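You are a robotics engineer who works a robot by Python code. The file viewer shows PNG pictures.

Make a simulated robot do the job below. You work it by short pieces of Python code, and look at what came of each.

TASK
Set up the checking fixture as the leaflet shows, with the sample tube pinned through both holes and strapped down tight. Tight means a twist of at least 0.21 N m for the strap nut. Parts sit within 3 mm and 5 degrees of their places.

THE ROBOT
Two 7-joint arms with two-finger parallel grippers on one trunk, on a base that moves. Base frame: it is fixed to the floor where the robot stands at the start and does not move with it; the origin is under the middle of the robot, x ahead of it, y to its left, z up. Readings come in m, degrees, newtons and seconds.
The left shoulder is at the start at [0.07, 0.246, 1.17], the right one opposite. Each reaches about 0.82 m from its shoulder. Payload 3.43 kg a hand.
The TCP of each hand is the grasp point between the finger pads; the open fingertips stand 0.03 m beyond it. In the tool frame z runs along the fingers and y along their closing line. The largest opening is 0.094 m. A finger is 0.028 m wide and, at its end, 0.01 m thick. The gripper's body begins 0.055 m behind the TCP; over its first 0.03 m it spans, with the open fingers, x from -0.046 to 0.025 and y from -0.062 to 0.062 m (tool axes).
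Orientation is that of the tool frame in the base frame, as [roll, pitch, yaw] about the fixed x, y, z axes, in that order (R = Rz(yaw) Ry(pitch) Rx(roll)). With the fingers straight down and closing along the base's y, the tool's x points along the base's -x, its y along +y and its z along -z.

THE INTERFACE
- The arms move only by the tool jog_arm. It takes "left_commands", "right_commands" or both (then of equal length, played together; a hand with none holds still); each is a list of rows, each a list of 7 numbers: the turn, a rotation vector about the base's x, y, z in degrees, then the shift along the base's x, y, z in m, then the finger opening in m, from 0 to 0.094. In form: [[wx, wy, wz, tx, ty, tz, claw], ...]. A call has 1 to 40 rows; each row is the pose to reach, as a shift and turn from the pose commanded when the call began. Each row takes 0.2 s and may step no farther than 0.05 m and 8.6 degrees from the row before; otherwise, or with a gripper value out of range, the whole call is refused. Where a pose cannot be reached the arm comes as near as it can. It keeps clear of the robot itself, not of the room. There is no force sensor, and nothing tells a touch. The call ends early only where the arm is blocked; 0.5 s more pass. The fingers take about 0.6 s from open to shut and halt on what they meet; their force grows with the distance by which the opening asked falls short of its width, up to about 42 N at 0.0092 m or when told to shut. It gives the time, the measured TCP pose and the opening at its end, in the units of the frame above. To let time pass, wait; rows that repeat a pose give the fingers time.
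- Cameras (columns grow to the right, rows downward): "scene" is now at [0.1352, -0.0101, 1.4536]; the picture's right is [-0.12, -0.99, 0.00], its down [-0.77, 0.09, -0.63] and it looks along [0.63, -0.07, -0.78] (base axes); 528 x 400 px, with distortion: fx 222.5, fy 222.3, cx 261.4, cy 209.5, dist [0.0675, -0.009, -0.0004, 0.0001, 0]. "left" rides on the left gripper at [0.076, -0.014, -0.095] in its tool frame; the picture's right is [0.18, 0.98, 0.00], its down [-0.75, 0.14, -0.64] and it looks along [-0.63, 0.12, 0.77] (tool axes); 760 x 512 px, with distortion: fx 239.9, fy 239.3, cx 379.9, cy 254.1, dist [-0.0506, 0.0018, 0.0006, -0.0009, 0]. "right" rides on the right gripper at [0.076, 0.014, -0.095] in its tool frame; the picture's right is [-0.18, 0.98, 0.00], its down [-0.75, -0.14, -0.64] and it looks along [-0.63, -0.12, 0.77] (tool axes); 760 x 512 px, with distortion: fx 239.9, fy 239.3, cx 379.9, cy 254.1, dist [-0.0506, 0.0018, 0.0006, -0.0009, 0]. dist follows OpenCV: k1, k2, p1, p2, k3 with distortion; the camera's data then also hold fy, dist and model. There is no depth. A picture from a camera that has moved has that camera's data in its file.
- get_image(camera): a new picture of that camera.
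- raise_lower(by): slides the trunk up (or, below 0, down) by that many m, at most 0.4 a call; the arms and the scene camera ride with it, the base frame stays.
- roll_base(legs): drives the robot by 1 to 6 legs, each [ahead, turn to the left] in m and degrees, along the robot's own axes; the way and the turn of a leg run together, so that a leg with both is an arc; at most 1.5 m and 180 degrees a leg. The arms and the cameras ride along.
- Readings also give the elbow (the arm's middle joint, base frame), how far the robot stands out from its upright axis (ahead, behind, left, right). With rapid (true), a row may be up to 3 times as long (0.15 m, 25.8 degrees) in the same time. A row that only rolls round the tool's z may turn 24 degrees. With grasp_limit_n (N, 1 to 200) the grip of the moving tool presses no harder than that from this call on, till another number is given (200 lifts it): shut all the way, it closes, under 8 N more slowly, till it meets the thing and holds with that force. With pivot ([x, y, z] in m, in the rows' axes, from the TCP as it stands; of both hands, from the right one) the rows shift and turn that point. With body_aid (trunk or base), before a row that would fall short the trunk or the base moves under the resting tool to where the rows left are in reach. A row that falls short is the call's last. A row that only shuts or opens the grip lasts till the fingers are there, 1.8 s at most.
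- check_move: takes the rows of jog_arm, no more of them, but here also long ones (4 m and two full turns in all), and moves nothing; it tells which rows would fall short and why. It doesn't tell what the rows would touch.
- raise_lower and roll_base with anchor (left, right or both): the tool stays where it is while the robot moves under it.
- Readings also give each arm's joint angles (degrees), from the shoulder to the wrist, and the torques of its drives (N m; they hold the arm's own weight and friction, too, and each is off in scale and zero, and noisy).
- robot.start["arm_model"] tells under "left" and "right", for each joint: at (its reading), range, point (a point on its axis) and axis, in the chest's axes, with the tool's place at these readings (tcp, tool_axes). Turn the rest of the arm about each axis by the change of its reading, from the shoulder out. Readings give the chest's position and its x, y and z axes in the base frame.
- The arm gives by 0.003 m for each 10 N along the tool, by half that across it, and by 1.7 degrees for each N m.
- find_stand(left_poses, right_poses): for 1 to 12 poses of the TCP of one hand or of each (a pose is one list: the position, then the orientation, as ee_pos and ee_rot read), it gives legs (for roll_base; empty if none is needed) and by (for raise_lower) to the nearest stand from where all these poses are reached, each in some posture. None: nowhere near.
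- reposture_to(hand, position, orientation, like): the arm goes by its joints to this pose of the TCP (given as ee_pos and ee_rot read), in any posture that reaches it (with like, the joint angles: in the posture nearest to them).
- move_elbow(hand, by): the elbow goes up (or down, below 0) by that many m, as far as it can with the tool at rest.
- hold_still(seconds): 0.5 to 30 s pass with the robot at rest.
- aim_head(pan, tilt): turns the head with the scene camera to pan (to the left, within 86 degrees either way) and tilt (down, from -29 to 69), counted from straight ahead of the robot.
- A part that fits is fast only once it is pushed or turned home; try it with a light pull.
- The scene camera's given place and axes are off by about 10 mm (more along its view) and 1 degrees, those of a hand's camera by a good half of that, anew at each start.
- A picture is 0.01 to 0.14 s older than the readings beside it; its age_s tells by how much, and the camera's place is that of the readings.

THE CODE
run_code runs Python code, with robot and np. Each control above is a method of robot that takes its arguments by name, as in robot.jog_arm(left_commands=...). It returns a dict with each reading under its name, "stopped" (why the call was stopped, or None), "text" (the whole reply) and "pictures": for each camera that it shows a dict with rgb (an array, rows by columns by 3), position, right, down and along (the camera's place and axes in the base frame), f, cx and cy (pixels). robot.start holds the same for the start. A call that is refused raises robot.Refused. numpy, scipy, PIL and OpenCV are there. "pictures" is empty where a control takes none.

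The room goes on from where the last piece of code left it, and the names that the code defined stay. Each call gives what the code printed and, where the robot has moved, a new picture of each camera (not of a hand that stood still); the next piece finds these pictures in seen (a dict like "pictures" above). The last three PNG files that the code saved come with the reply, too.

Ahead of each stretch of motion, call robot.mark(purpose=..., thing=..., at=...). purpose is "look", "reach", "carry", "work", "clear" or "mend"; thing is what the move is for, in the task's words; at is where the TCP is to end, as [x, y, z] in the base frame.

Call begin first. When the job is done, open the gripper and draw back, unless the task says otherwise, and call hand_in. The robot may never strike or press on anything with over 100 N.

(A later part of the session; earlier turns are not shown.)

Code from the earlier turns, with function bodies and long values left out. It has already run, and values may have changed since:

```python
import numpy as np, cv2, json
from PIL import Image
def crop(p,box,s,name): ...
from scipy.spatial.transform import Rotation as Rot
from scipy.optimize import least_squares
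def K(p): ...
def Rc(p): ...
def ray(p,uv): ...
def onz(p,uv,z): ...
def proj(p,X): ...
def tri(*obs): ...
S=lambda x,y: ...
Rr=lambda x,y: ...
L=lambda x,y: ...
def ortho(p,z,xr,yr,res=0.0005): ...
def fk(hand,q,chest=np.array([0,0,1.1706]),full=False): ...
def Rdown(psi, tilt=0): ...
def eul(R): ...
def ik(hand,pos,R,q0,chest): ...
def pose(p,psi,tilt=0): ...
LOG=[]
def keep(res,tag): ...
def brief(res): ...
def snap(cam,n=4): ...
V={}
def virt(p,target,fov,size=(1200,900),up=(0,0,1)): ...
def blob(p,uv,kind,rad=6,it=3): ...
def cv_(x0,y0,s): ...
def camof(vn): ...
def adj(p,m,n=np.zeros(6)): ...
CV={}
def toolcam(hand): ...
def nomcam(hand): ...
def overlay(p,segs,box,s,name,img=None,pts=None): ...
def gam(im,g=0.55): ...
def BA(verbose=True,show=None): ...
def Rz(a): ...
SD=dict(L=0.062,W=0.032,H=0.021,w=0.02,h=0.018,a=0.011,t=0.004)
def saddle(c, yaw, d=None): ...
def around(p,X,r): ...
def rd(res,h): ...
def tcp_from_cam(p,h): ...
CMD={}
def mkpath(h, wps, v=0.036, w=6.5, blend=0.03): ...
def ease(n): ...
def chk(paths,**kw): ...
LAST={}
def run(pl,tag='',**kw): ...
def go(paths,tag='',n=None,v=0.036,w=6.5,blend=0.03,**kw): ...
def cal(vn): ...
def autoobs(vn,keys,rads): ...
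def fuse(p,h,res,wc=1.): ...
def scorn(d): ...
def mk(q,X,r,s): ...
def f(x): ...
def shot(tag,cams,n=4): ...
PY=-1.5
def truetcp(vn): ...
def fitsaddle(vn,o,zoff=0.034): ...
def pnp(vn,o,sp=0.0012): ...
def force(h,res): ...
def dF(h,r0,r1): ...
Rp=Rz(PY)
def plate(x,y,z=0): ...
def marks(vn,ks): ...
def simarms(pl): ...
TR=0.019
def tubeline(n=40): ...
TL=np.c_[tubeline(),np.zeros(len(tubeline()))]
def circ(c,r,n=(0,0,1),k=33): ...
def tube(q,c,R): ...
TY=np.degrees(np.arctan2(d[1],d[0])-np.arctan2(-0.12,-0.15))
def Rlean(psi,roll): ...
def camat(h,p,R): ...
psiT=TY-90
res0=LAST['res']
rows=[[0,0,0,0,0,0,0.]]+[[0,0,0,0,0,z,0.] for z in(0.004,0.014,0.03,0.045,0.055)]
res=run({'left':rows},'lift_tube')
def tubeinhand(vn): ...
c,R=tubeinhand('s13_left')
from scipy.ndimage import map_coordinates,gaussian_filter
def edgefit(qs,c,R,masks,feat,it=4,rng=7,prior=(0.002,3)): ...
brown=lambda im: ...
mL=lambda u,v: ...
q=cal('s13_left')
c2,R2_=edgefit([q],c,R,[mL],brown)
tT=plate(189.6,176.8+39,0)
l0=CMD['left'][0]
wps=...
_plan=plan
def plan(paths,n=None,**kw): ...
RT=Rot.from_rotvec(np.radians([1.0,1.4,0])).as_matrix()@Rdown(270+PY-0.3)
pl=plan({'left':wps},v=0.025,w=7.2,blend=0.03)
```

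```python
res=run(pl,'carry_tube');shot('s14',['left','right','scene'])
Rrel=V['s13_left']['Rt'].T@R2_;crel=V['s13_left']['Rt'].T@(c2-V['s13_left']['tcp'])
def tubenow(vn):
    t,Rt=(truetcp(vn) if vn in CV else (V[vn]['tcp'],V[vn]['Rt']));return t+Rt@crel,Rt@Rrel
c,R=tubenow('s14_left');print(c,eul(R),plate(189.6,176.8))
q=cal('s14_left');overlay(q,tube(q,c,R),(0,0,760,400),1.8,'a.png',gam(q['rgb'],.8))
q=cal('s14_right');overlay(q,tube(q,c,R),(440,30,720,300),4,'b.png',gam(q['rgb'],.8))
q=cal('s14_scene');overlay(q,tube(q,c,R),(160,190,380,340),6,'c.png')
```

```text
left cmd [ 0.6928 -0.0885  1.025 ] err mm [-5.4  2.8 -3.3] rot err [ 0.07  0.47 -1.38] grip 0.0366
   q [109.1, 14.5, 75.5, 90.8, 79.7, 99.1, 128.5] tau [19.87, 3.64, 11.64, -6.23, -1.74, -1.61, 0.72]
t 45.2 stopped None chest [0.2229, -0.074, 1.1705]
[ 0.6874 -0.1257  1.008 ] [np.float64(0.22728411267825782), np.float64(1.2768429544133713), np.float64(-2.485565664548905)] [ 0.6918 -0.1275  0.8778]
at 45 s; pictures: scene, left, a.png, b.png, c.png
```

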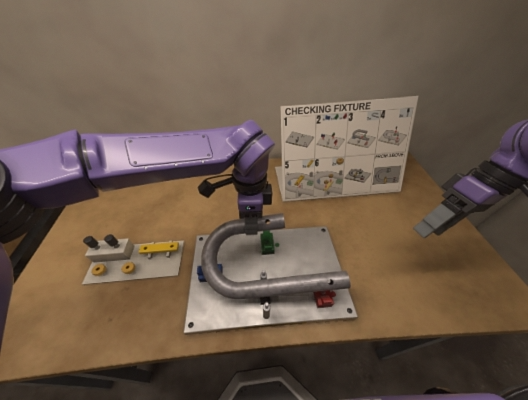

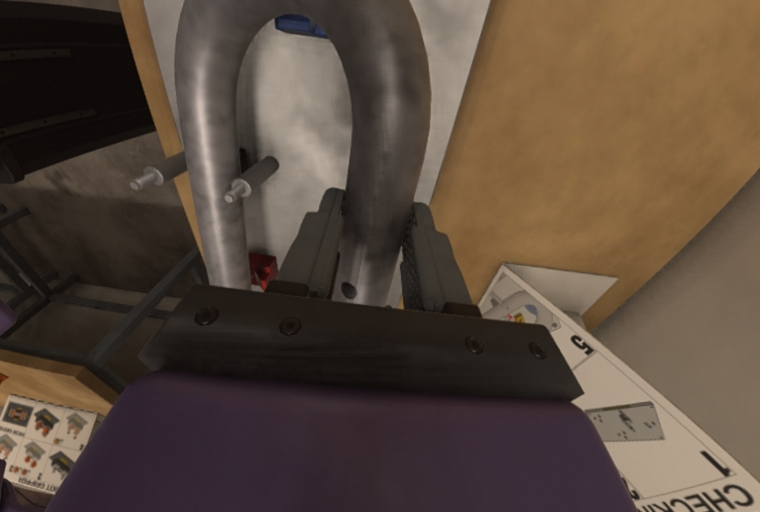

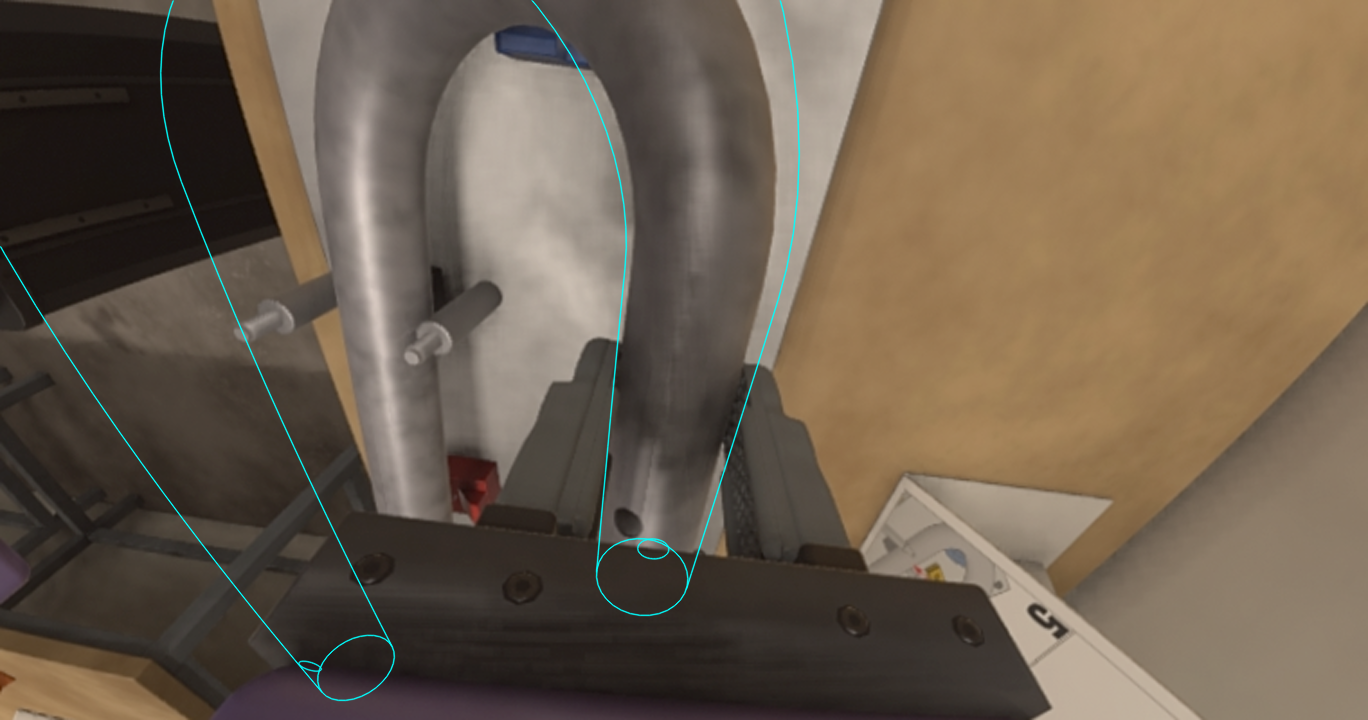

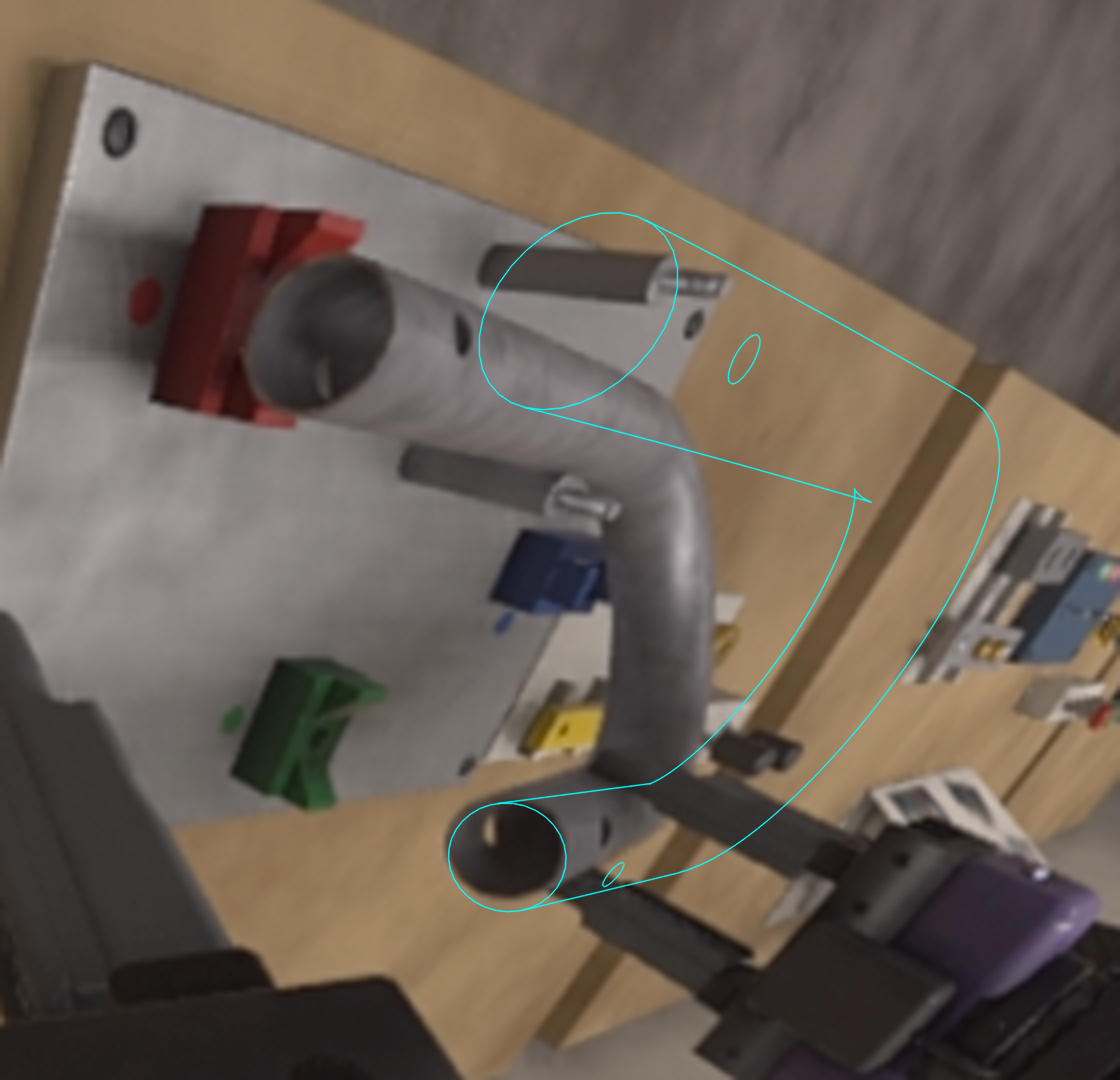

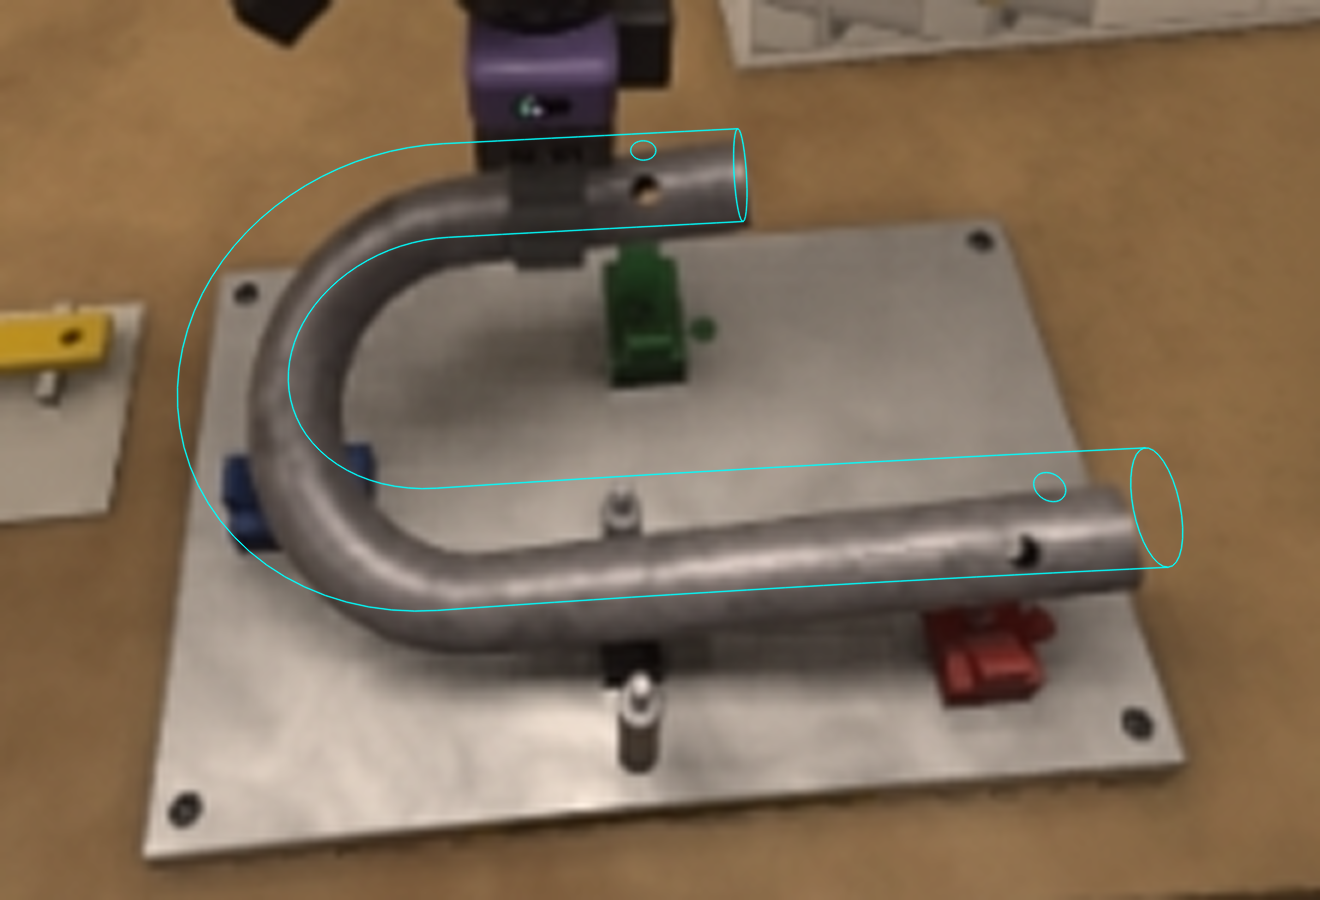

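```python
Lc=cv_(0,0,1.8);Rc4=cv_(440,30,4);Sc=cv_(160,190,6)
pnp('s14_right',marks('s14_right',dict(sNR=7,red=6,green=5,sNL=4,sFL=4)))
pnp('s14_scene',marks('s14_scene',dict(sNR=4,green=3,sNL=4,sFL=4,sFR=4)))
pnp('s14_left',dict(st1=Lc(241,333),st2=Lc(413,357)))
FP=dict(S=np.array([0,0,TR-0.0003]),L=np.array([-0.15,-0.12,TR-0.0003]),eS=np.array([0,-0.04,0]),eL=np.array([-0.15,-0.16,0]))
def fittube(obs,c,R):
    def ps(x): return c+x[:3],Rot.from_rotvec(x[3:]).as_matrix()@R
    def f(x):
        c1,R1=ps(x);return np.concatenate([proj(q,R1@FP[k]+c1)[0]-uv for q,k,uv in obs])
    r=least_squares(f,np.zeros(6),x_scale=1e-3);print('res',np.round(r.fun,1));return ps(r.x)
qL,qR,qS=CV['s14_left'],CV['s14_right'],CV['s14_scene']
c,R=fittube([(qL,'S',Lc(627,521)),(qR,'S',Rc4(605,831)),(qR,'L',Rc4(463,334)),(qR,'eS',Rc4(504,843)),(qR,'eL',Rc4(321,336)),(qS,'S',Sc(647,190)),(qS,'L',Sc(1024,551))],c,Rot.from_euler('y',-30,degrees=True).as_matrix()@R)
def inplate(X): return np.round(((np.atleast_2d(X)-plate(0,0,0))@Rp)*1e3,1)
print('plate frame c',inplate(c),'rot',np.round(eul(Rp.T@R),2))
print(inplate(np.array([[0,0.039,0],[0,0.08,0],[-0.075,0.155,0],[-0.15,0.08,0],[-0.15,0.02,0],[-0.15,-0.12,0]])@R.T+c))
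print('tcp',inplate(truetcp('s14_left')[0]),'cmd',inplate(CMD['left'][0]),'force',dF('left',LOG[-2][1],LOG[-1][1]))
sad=saddle(plate(39.9,57),PY)+saddle(plate(189.6,176.8),PY)+saddle(plate(114.5,331.4),PY+90)
overlay(qL,tube(qL,c,R)+sad,(0,0,760,400),1.8,'a.png',gam(qL['rgb'],.8))
overlay(qR,tube(qR,c,R)+sad,(440,30,720,300),4,'b.png',gam(qR['rgb'],.8))
overlay(qS,tube(qS,c,R)+sad,(160,190,380,340),6,'c.png')
```

```text
pnp res {'sNR': 0.3, 'red': 0.4, 'sNL': 0.2, 'sFL': 0.1} shift [ 0.3 -0.1 -0.3] [-0.04 -0.04 -0.01]
pnp res {'sNR': 0.1, 'green': 0.4, 'sNL': 0.1, 'sFL': 0.0, 'sFR': 0.1} shift [-0.1 -0.1  0.2] [-0.    0.   -0.03]
pnp res {'st1': 0.1, 'st2': 0.2} shift [-2.   1.1  0.2] [ 0.02  0.02 -0.04]
res [ 0.  -0.1 -0.1 -0.2  0.3 -0.5  0.1  0.9 -0.5 -0.1 -0.7 -0.   0.2 -0.1]
plate frame c [[182.2 176.3 122.1]] rot [-10.18 -26.63   3.09]
[[183.2 214.8 115.9]
 [184.3 255.3 109.5]
 [119.3 325.7  64. ]
 [ 50.4 248.   42.2]
 [ 48.8 188.8  51.7]
 [ 45.2  50.6  73.8]]
tcp [[184.1 218.9 145.8]] cmd [[189.6 215.8 147.2]] force [ 8.7319 -0.5763 -2.0187]
at 45 s; pictures: a.png, b.png, c.png
```

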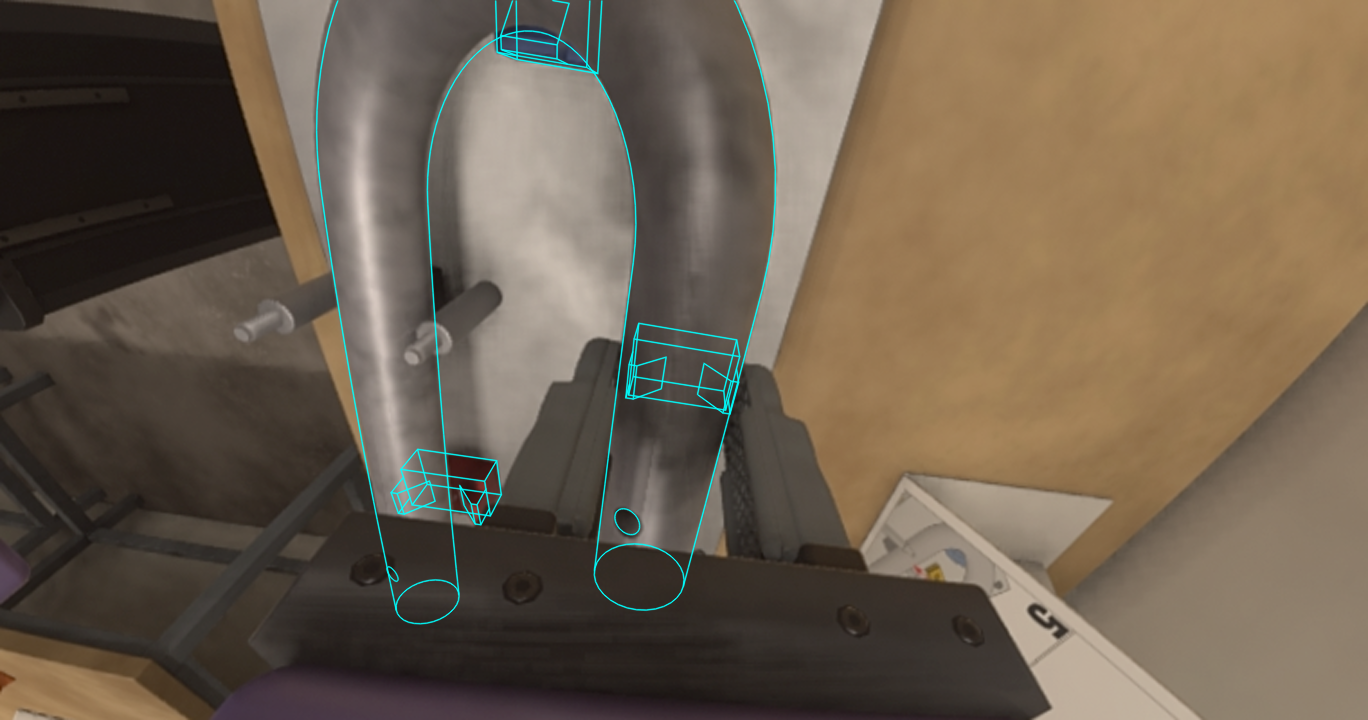

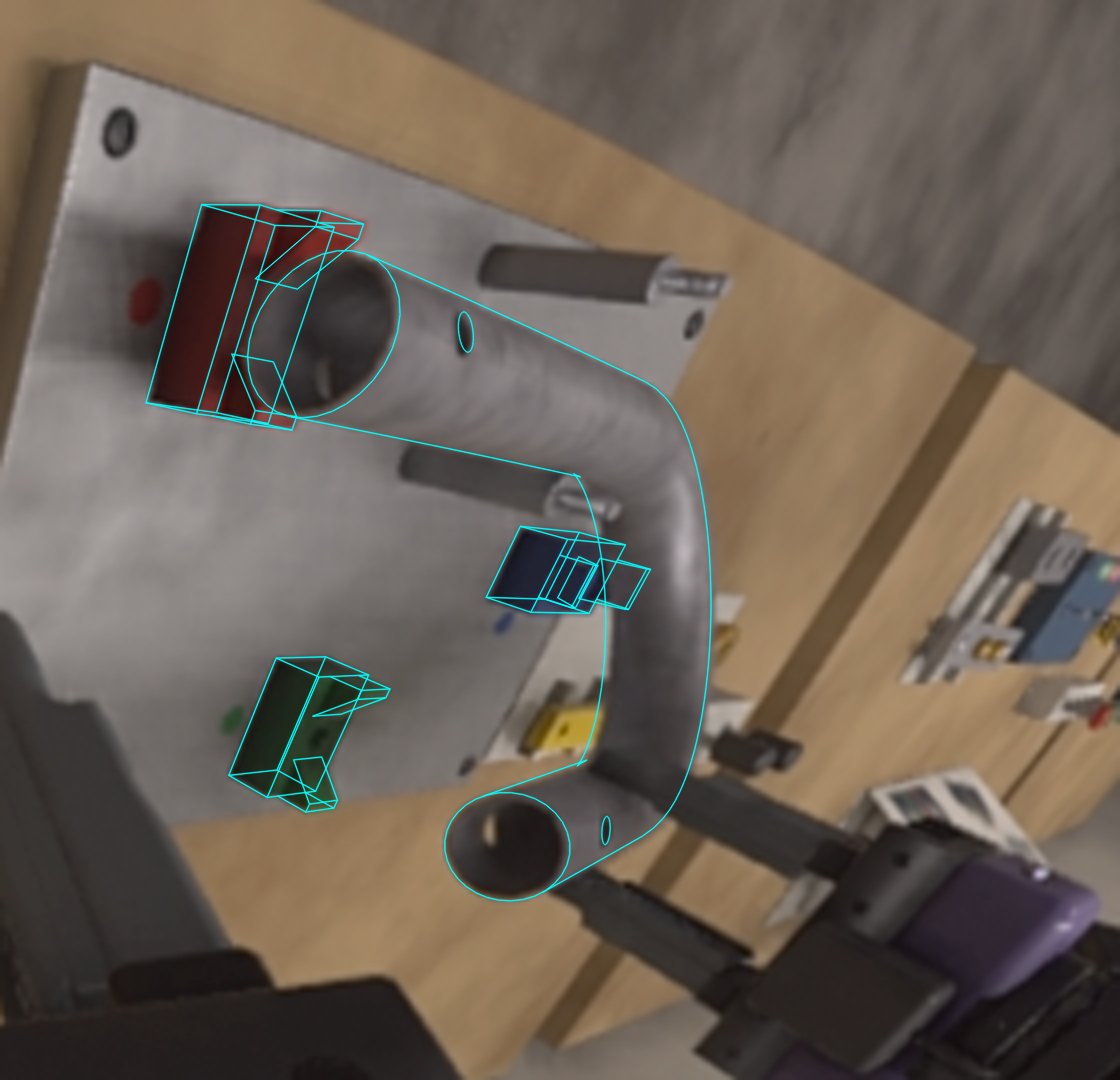

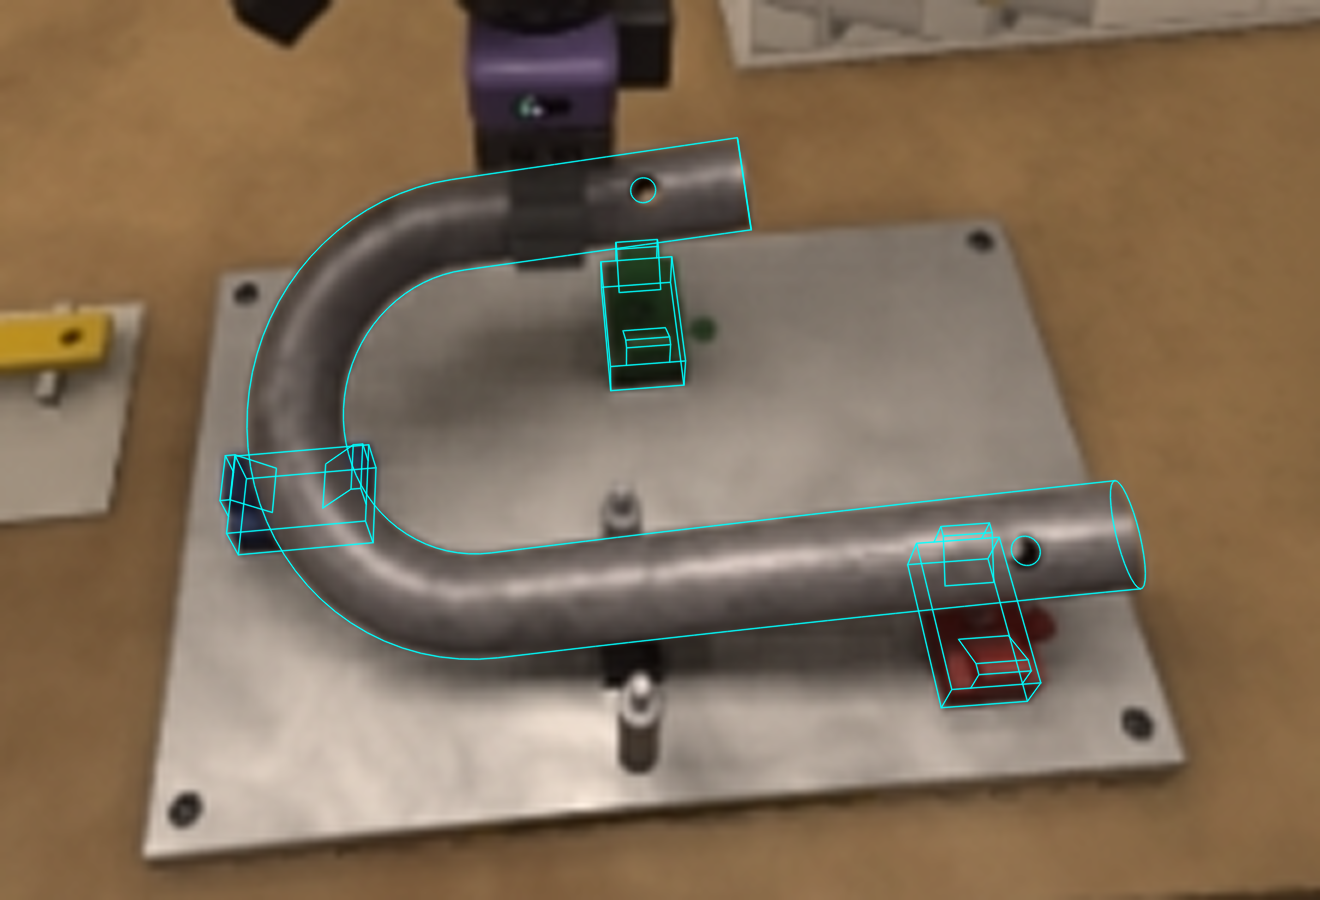

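```python
p_=snap('left',2);print('picture change',np.abs(cv2.GaussianBlur(p_['rgb'].astype(float)-V['s14_left']['rgb'],(5,5),1.5)).max())
a_,Ra_=rd(LAST['res'],'left');tT_,RT_=truetcp('s14_left');print(inplate(a_),inplate(tT_))
Rrel=RT_.T@R;crel=RT_.T@(c-tT_);print('grip point in tool',(crel+Rrel@[0,0.039,0])*1e3)
SD['a']=0.0085
def obstacles():
    out={}
    for nm,c0,yw in(('red',plate(39.9,57),PY),('green',plate(189.6,176.8),PY),('blue',plate(114.5,331.4),PY+90)):
        xs=np.arange(-28.5,28.6,1);ys=np.arange(-17,17.1,1);X,Y=np.meshgrid(xs,ys);Z=22.8+np.clip((np.abs(X)-7.)*0.92,0,15.7)*(np.abs(Y)<=10)
        out[nm]=np.c_[X.ravel(),Y.ravel(),Z.ravel()]*1e-3@Rz(yw).T+c0
    out['pad']=np.array([plate(x,y,24) for x in np.arange(28.5,52) for y in np.arange(185.5,209)])
    for nm,x in(('post1',4),('post2',76)): out[nm]=np.concatenate([circ(plate(x,196.7,z),0.008) for z in range(20,63,2)])
    return out
OB=obstacles();from scipy.spatial import cKDTree
TLd=np.concatenate([np.linspace(a,b,8)[:-1] for a,b in zip(TL,TL[1:])])
def gaps(c,R):
    t=cKDTree(TLd@R.T+c);return {k:round(float(t.query(v)[0].min()-TR)*1e3,1) for k,v in OB.items()}
print(gaps(c,R))
e0=np.array(Rot.from_matrix(Rp.T@R).as_euler('yxz',degrees=True));print(e0)
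Al=np.array([-0.15,0.035,0]);A0=inplate(c+R@Al)[0];print(A0)
def tubepose(roll,pitch,yaw,A):
    R_=Rp@Rot.from_euler('yxz',[roll,pitch,yaw],degrees=True).as_matrix();return plate(*A)-R_@Al,R_
A1_=np.array([39.9,211.8,42.5])
keys=[(e0[0],e0[1],e0[2],A0),(e0[0],e0[1]*.8,e0[2]*.8,A0*[1,1,0]+[-1,2,43]),(e0[0]+2,e0[1]*.45,e0[2]*.3,A1_+[2,0,0]),(e0[0]+6,0,0,A1_),(-13,0,0,A1_),(-7,0,0,A1_)]
for k in keys: print(np.round(k[:3],1),k[3],gaps(*tubepose(*k)))
print(gaps(*tubepose(0,0,0,A1_+[0,0,.5])))
```

```text
picture change 20.655516087333115
[[184.1 218.5 143.9]] [[184.1 218.9 145.8]]
grip point in tool [-4.6883  0.1565 29.7709]
{'red': 18.2, 'green': 63.8, 'blue': 1.8, 'pad': 5.2, 'post1': 18.1, 'post2': -0.0}
[-26.9916  -9.0891  -1.5058]
[ 49.2 203.6  49.3]
[-27.   -9.1  -1.5] [ 49.2 203.6  49.3] {'red': 18.2, 'green': 63.8, 'blue': 1.8, 'pad': 5.2, 'post1': 18.0, 'post2': -0.0}
[-27.   -7.3  -1.2] [ 48.2 205.6  43. ] {'red': 9.9, 'green': 57.4, 'blue': 2.2, 'pad': -0.5, 'post1': 17.0, 'post2': 1.0}
[-25.   -4.1  -0.5] [ 41.9 211.8  42.5] {'red': 7.2, 'green': 51.2, 'blue': 12.2, 'pad': -0.3, 'post1': 10.8, 'post2': 7.3}
[-21.   0.   0.] [ 39.9 211.8  42.5] {'red': 0.2, 'green': 40.6, 'blue': 15.7, 'pad': -0.5, 'post1': 8.9, 'post2': 9.1}
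[-13   0   0] [ 39.9 211.8  42.5] {'red': 0.2, 'green': 24.2, 'blue': 9.9, 'pad': -0.5, 'post1': 8.9, 'post2': 9.1}
[-7  0  0] [ 39.9 211.8  42.5] {'red': 0.2, 'green': 13.1, 'blue': 5.4, 'pad': -0.5, 'post1': 8.9, 'post2': 9.1}
{'red': 0.6, 'green': 0.4, 'blue': 0.2, 'pad': 0.0, 'post1': 9.0, 'post2': 9.2}
at 45 s; pictures: none, as the robot has not moved
```

```python
overlay(qL,tube(qL,c,R),(100,0,500,320),3,'a.png',gam(p_['rgb'],.8))
d=np.abs(cv2.GaussianBlur(p_['rgb'].astype(float)-V['s14_left']['rgb'],(5,5),1.5)).mean(2);Image.fromarray(np.clip(d*12,0,255).astype(np.uint8)).save('b.png')
def handfor(k):
    c_,R_=tubepose(*k);Rh=R_@Rrel.T;return c_-Rh@crel,Rh
off0=CMD['left'][0]-tT_;rof0=Rot.from_matrix(CMD['left'][1]@RT_.T).as_rotvec();offN=np.array([0.0005,-0.0008,0.0012])
print(off0,np.degrees(rof0))
wps=[]
for k,w_ in zip(keys[1:],[0.6,0,0,0,0]):
    p,Rh=handfor(k);wps.append((p+w_*off0+(1-w_)*offN,Rot.from_rotvec(w_*rof0).as_matrix()@Rh,0))
    print(inplate(wps[-1][0]))
pl=plan({'left':wps},v=0.007,w=2.5,blend=0.003);simarms(pl);print(len(pl['left']),robot.check_move(left_commands=pl['left'])['text'])
```

```text
[ 0.0054 -0.0033  0.0014] [-0.0965 -0.3101  0.9967]
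[[186.4 216.4 141.3]]
[[180.2 220.  136.7]]
[[184.3 214.4 127.3]]
[[194.6 214.4 106.5]]
[[200.3 214.4  90. ]]
min centre distance [] {'left': array([102.,  -2.,  65.,  62.,  86., 117., 105.])}
13 every row is in reach
at 45 s; pictures: scene, a.png, b.png
```

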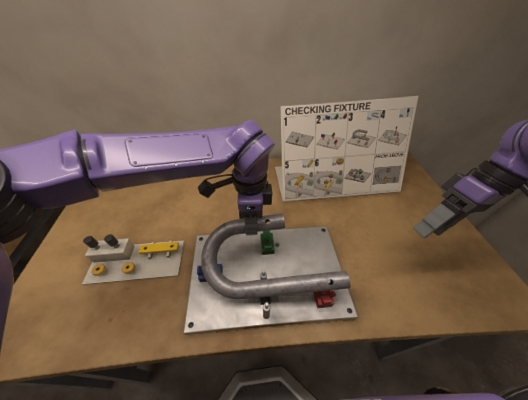

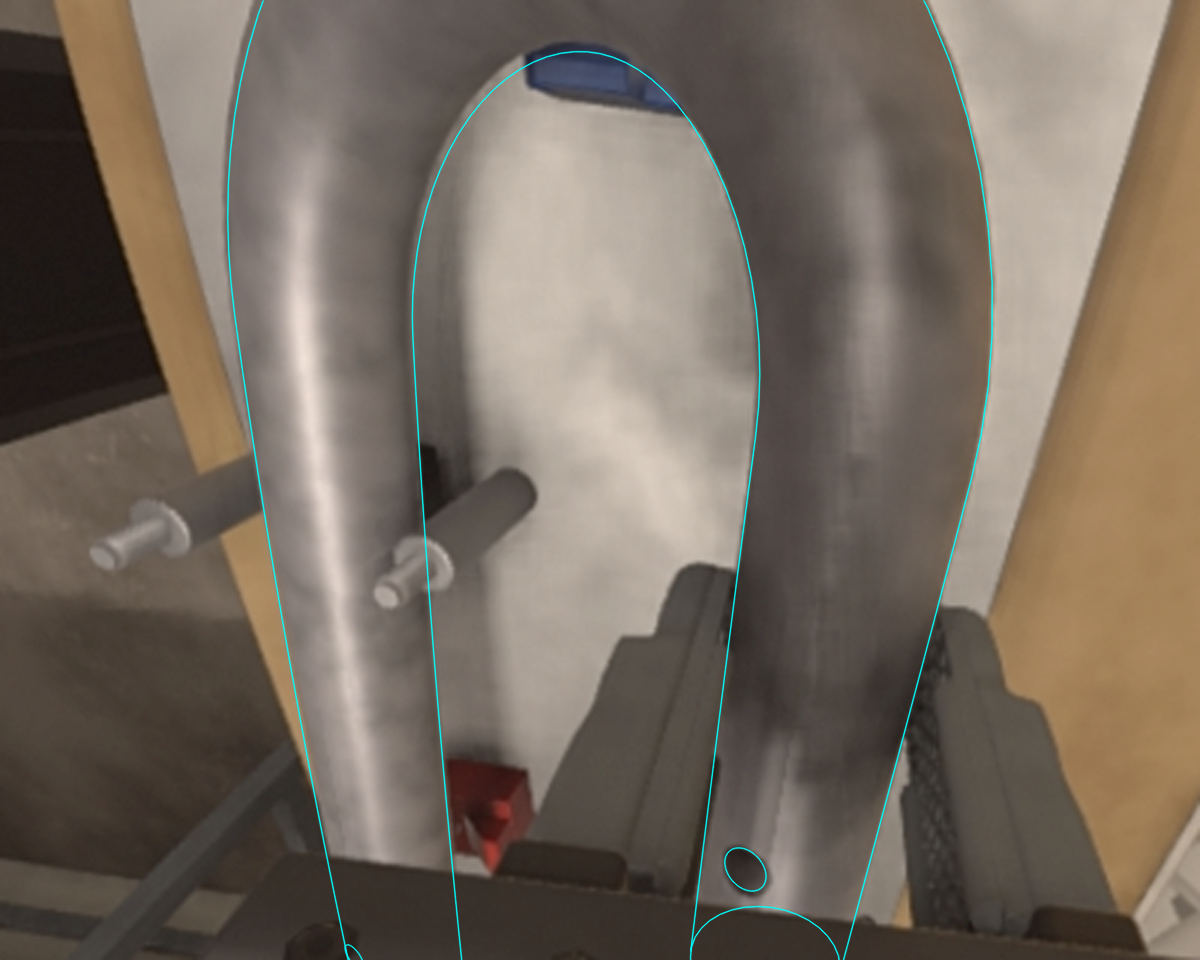

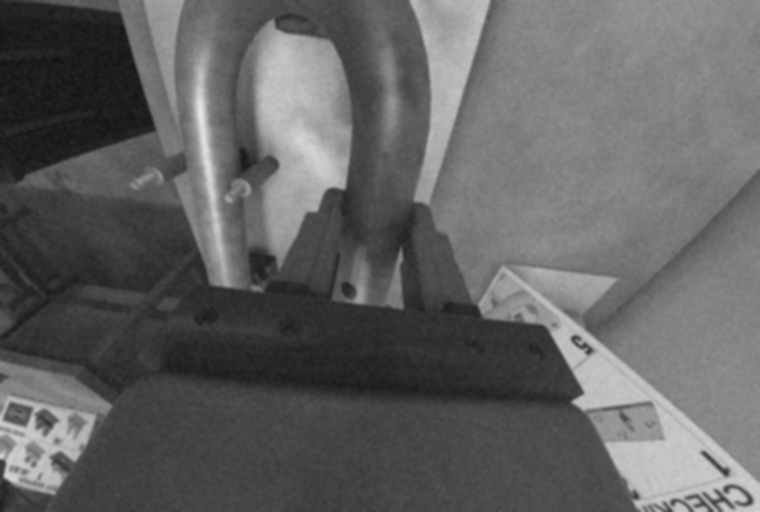

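```python
robot.mark(purpose='mend',thing='sample tube',at=[float(x) for x in wps[-1][0]])
res=run(pl,'mend_tube');shot('s15',['left','right','scene'])
pnp('s15_right',marks('s15_right',dict(sNR=7,red=6,sNL=4)))
pnp('s15_scene',marks('s15_scene',dict(sNR=4,green=3,sNL=4,sFL=4,sFR=4)))
c,R=tubepose(*keys[-1]);qL,qR,qS=cal('s15_left'),CV['s15_right'],CV['s15_scene']
overlay(qL,tube(qL,c,R)+sad,(0,0,760,400),1.8,'a.png',gam(qL['rgb'],.8))
overlay(qR,tube(qR,c,R),(440,30,720,300),4,'b.png',gam(qR['rgb'],.8))
overlay(qS,tube(qS,c,R),(160,190,380,340),6,'c.png')
```

```text
left cmd [ 0.7035 -0.0902  0.9678] err mm [-0.9  2.4  1.6] rot err [ 0.59 -0.35 -0.24] grip 0.0364
   q [102.9, -1.4, 65.3, 63.5, 85.7, 117.1, 105.1] tau [16.86, 0.22, 7.53, -2.65, 0.47, -0.11, 0.15]
t 48.1 stopped None chest [0.2252, -0.0742, 1.1702]
pnp res {'sNR': 0.1, 'red': 0.1, 'sNL': 0.1} shift [ 0.6 -0.2 -0.4] [-0.04 -0.02 -0.05]
pnp res {'sNR': 0.2, 'green': 0.6, 'sNL': 0.1, 'sFL': 0.1, 'sFR': 0.1} shift [-0.  -0.2  0. ] [-0.01 -0.   -0.01]
at 48 s; pictures: scene, left, a.png, b.png, c.png
```

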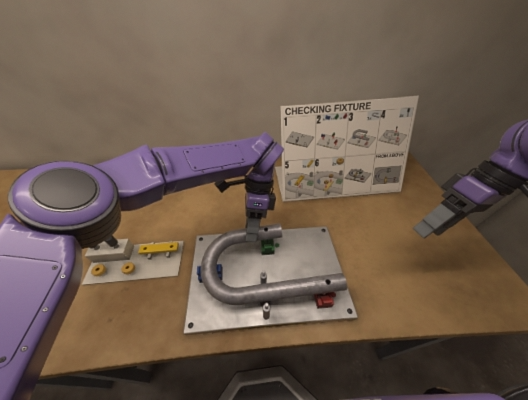

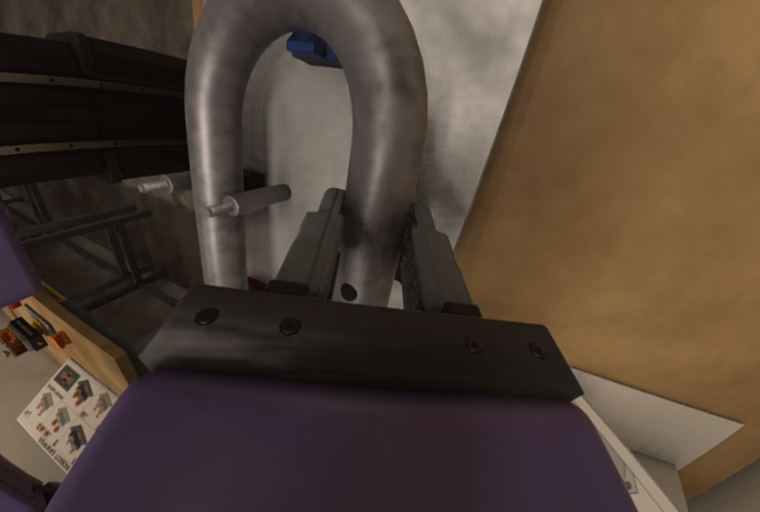

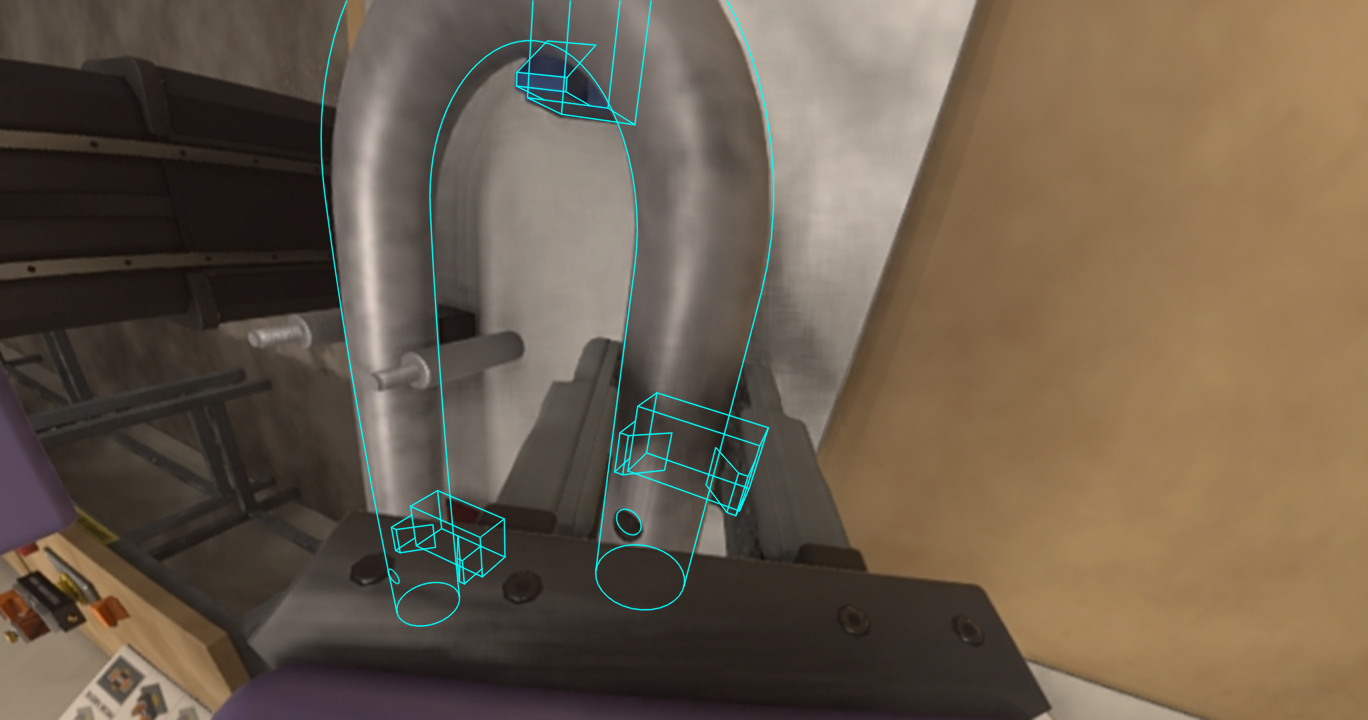

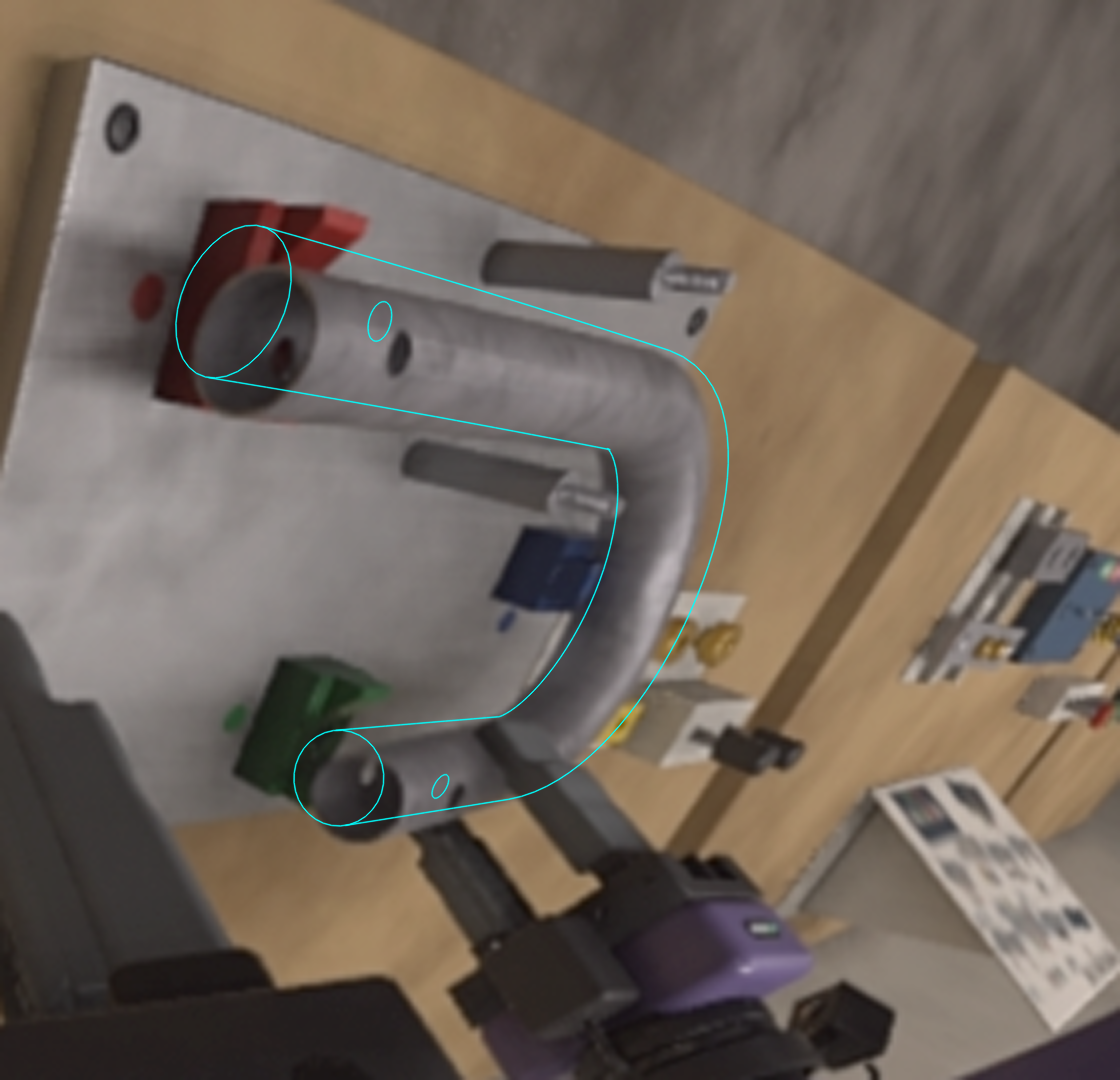

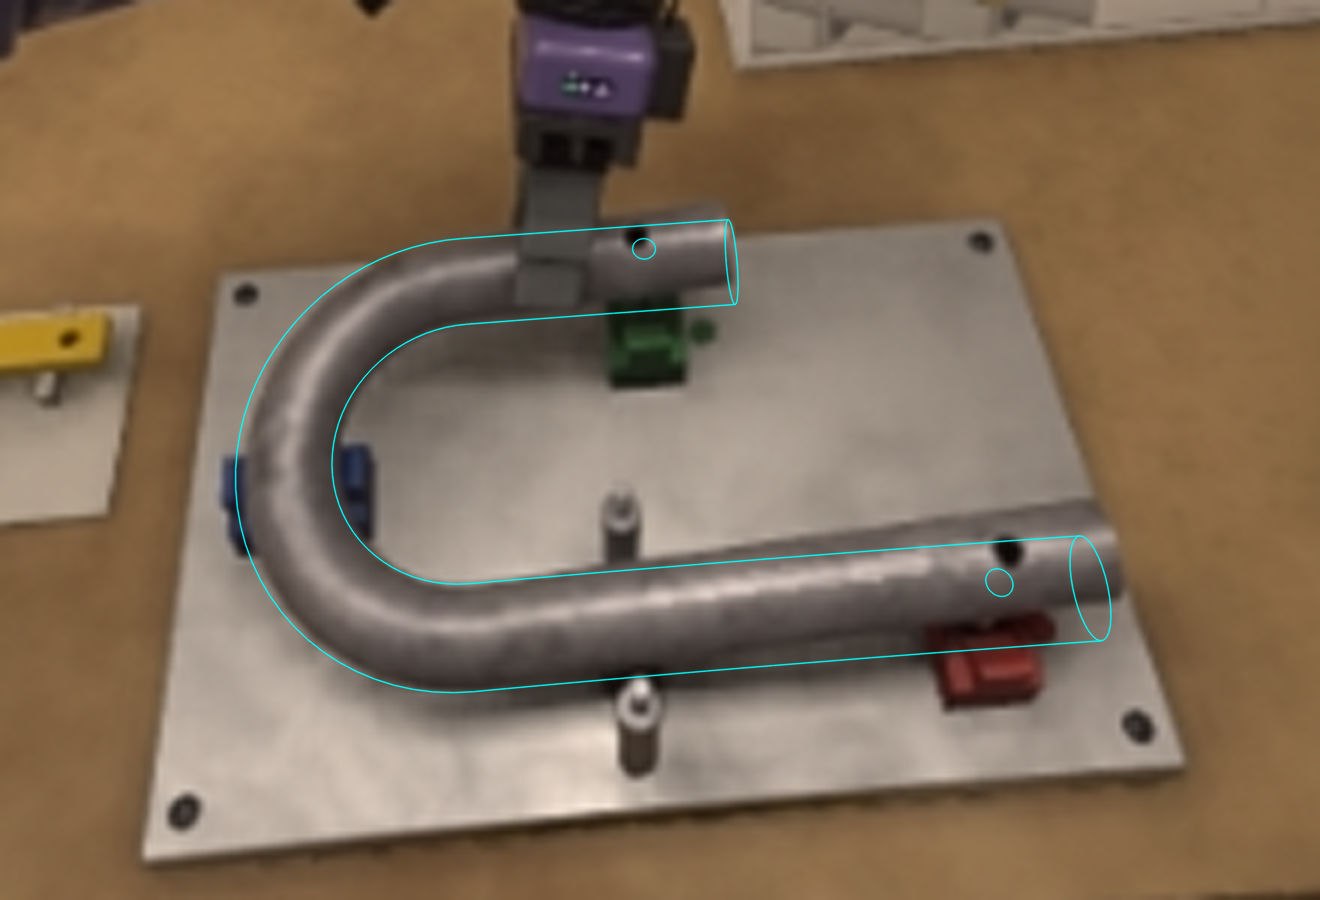

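```python
pnp('s15_left',dict(st2=Lc(377,381)));qL=CV['s15_left']
c,R=fittube([(qL,'S',Lc(628,524)),(qR,'S',Rc4(458,795)),(qR,'L',Rc4(400,353)),(qR,'eS',Rc4(356,793)),(qR,'eL',Rc4(255,338)),(qS,'S',Sc(636,237)),(qS,'L',Sc(1008,552))],c,R)
def report(c,R):
    e=np.array(Rot.from_matrix(Rp.T@R).as_euler('yxz',degrees=True));print('roll,pitch,yaw',np.round(e,2),'A',inplate(c+R@Al),gaps(c,R))
    print('S axis, L axis, apex',inplate(np.array([[0,0,0],[-0.15,-0.12,0],[-0.075,0.155,0]])@R.T+c).tolist());return e,inplate(c+R@Al)[0]
e0,A0=report(c,R)
tT_,RT_=truetcp('s15_left');Rrel=RT_.T@R;crel=RT_.T@(c-tT_);print('grip point in tool',(crel+Rrel@[0,0.039,0])*1e3,inplate(tT_),inplate(CMD['left'][0]))
print(np.degrees(Rot.from_matrix(CMD['left'][1]@RT_.T).as_rotvec()))
overlay(qL,tube(qL,c,R),(100,0,500,320),3,'a.png',gam(qL['rgb'],.8))
overlay(qR,tube(qR,c,R),(460,60,640,260),6,'b.png',gam(qR['rgb'],.8))
overlay(qS,tube(qS,c,R),(160,190,380,340),6,'c.png')
```

```text
pnp res {'st2': 0.0} shift [-0.3 -0.1  0.4] [-0.    0.01 -0.  ]
res [-0.1 -0.1 -0.3  0.3  0.7 -0.6 -0.1  0.4 -0.6  0.3 -0.2  0.1 -0.  -0.1]
roll,pitch,yaw [-7.12 -3.02  2.19] A [[ 40.6 207.9  46.8]] {'red': 4.8, 'green': 17.7, 'blue': 4.0, 'pad': 3.8, 'post1': 10.0, 'post2': 8.0}
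S axis, L axis, apex [[190.6, 179.7, 67.2], [46.5, 53.3, 55.0], [110.4, 331.0, 49.8]]
grip point in tool [-2.8315 -0.1736 28.0022] [[199.6 216.2  91.2]] [[200.3 214.4  90. ]]
[-0.3979  0.2315  0.1992]
at 48 s; pictures: a.png, b.png, c.png
```

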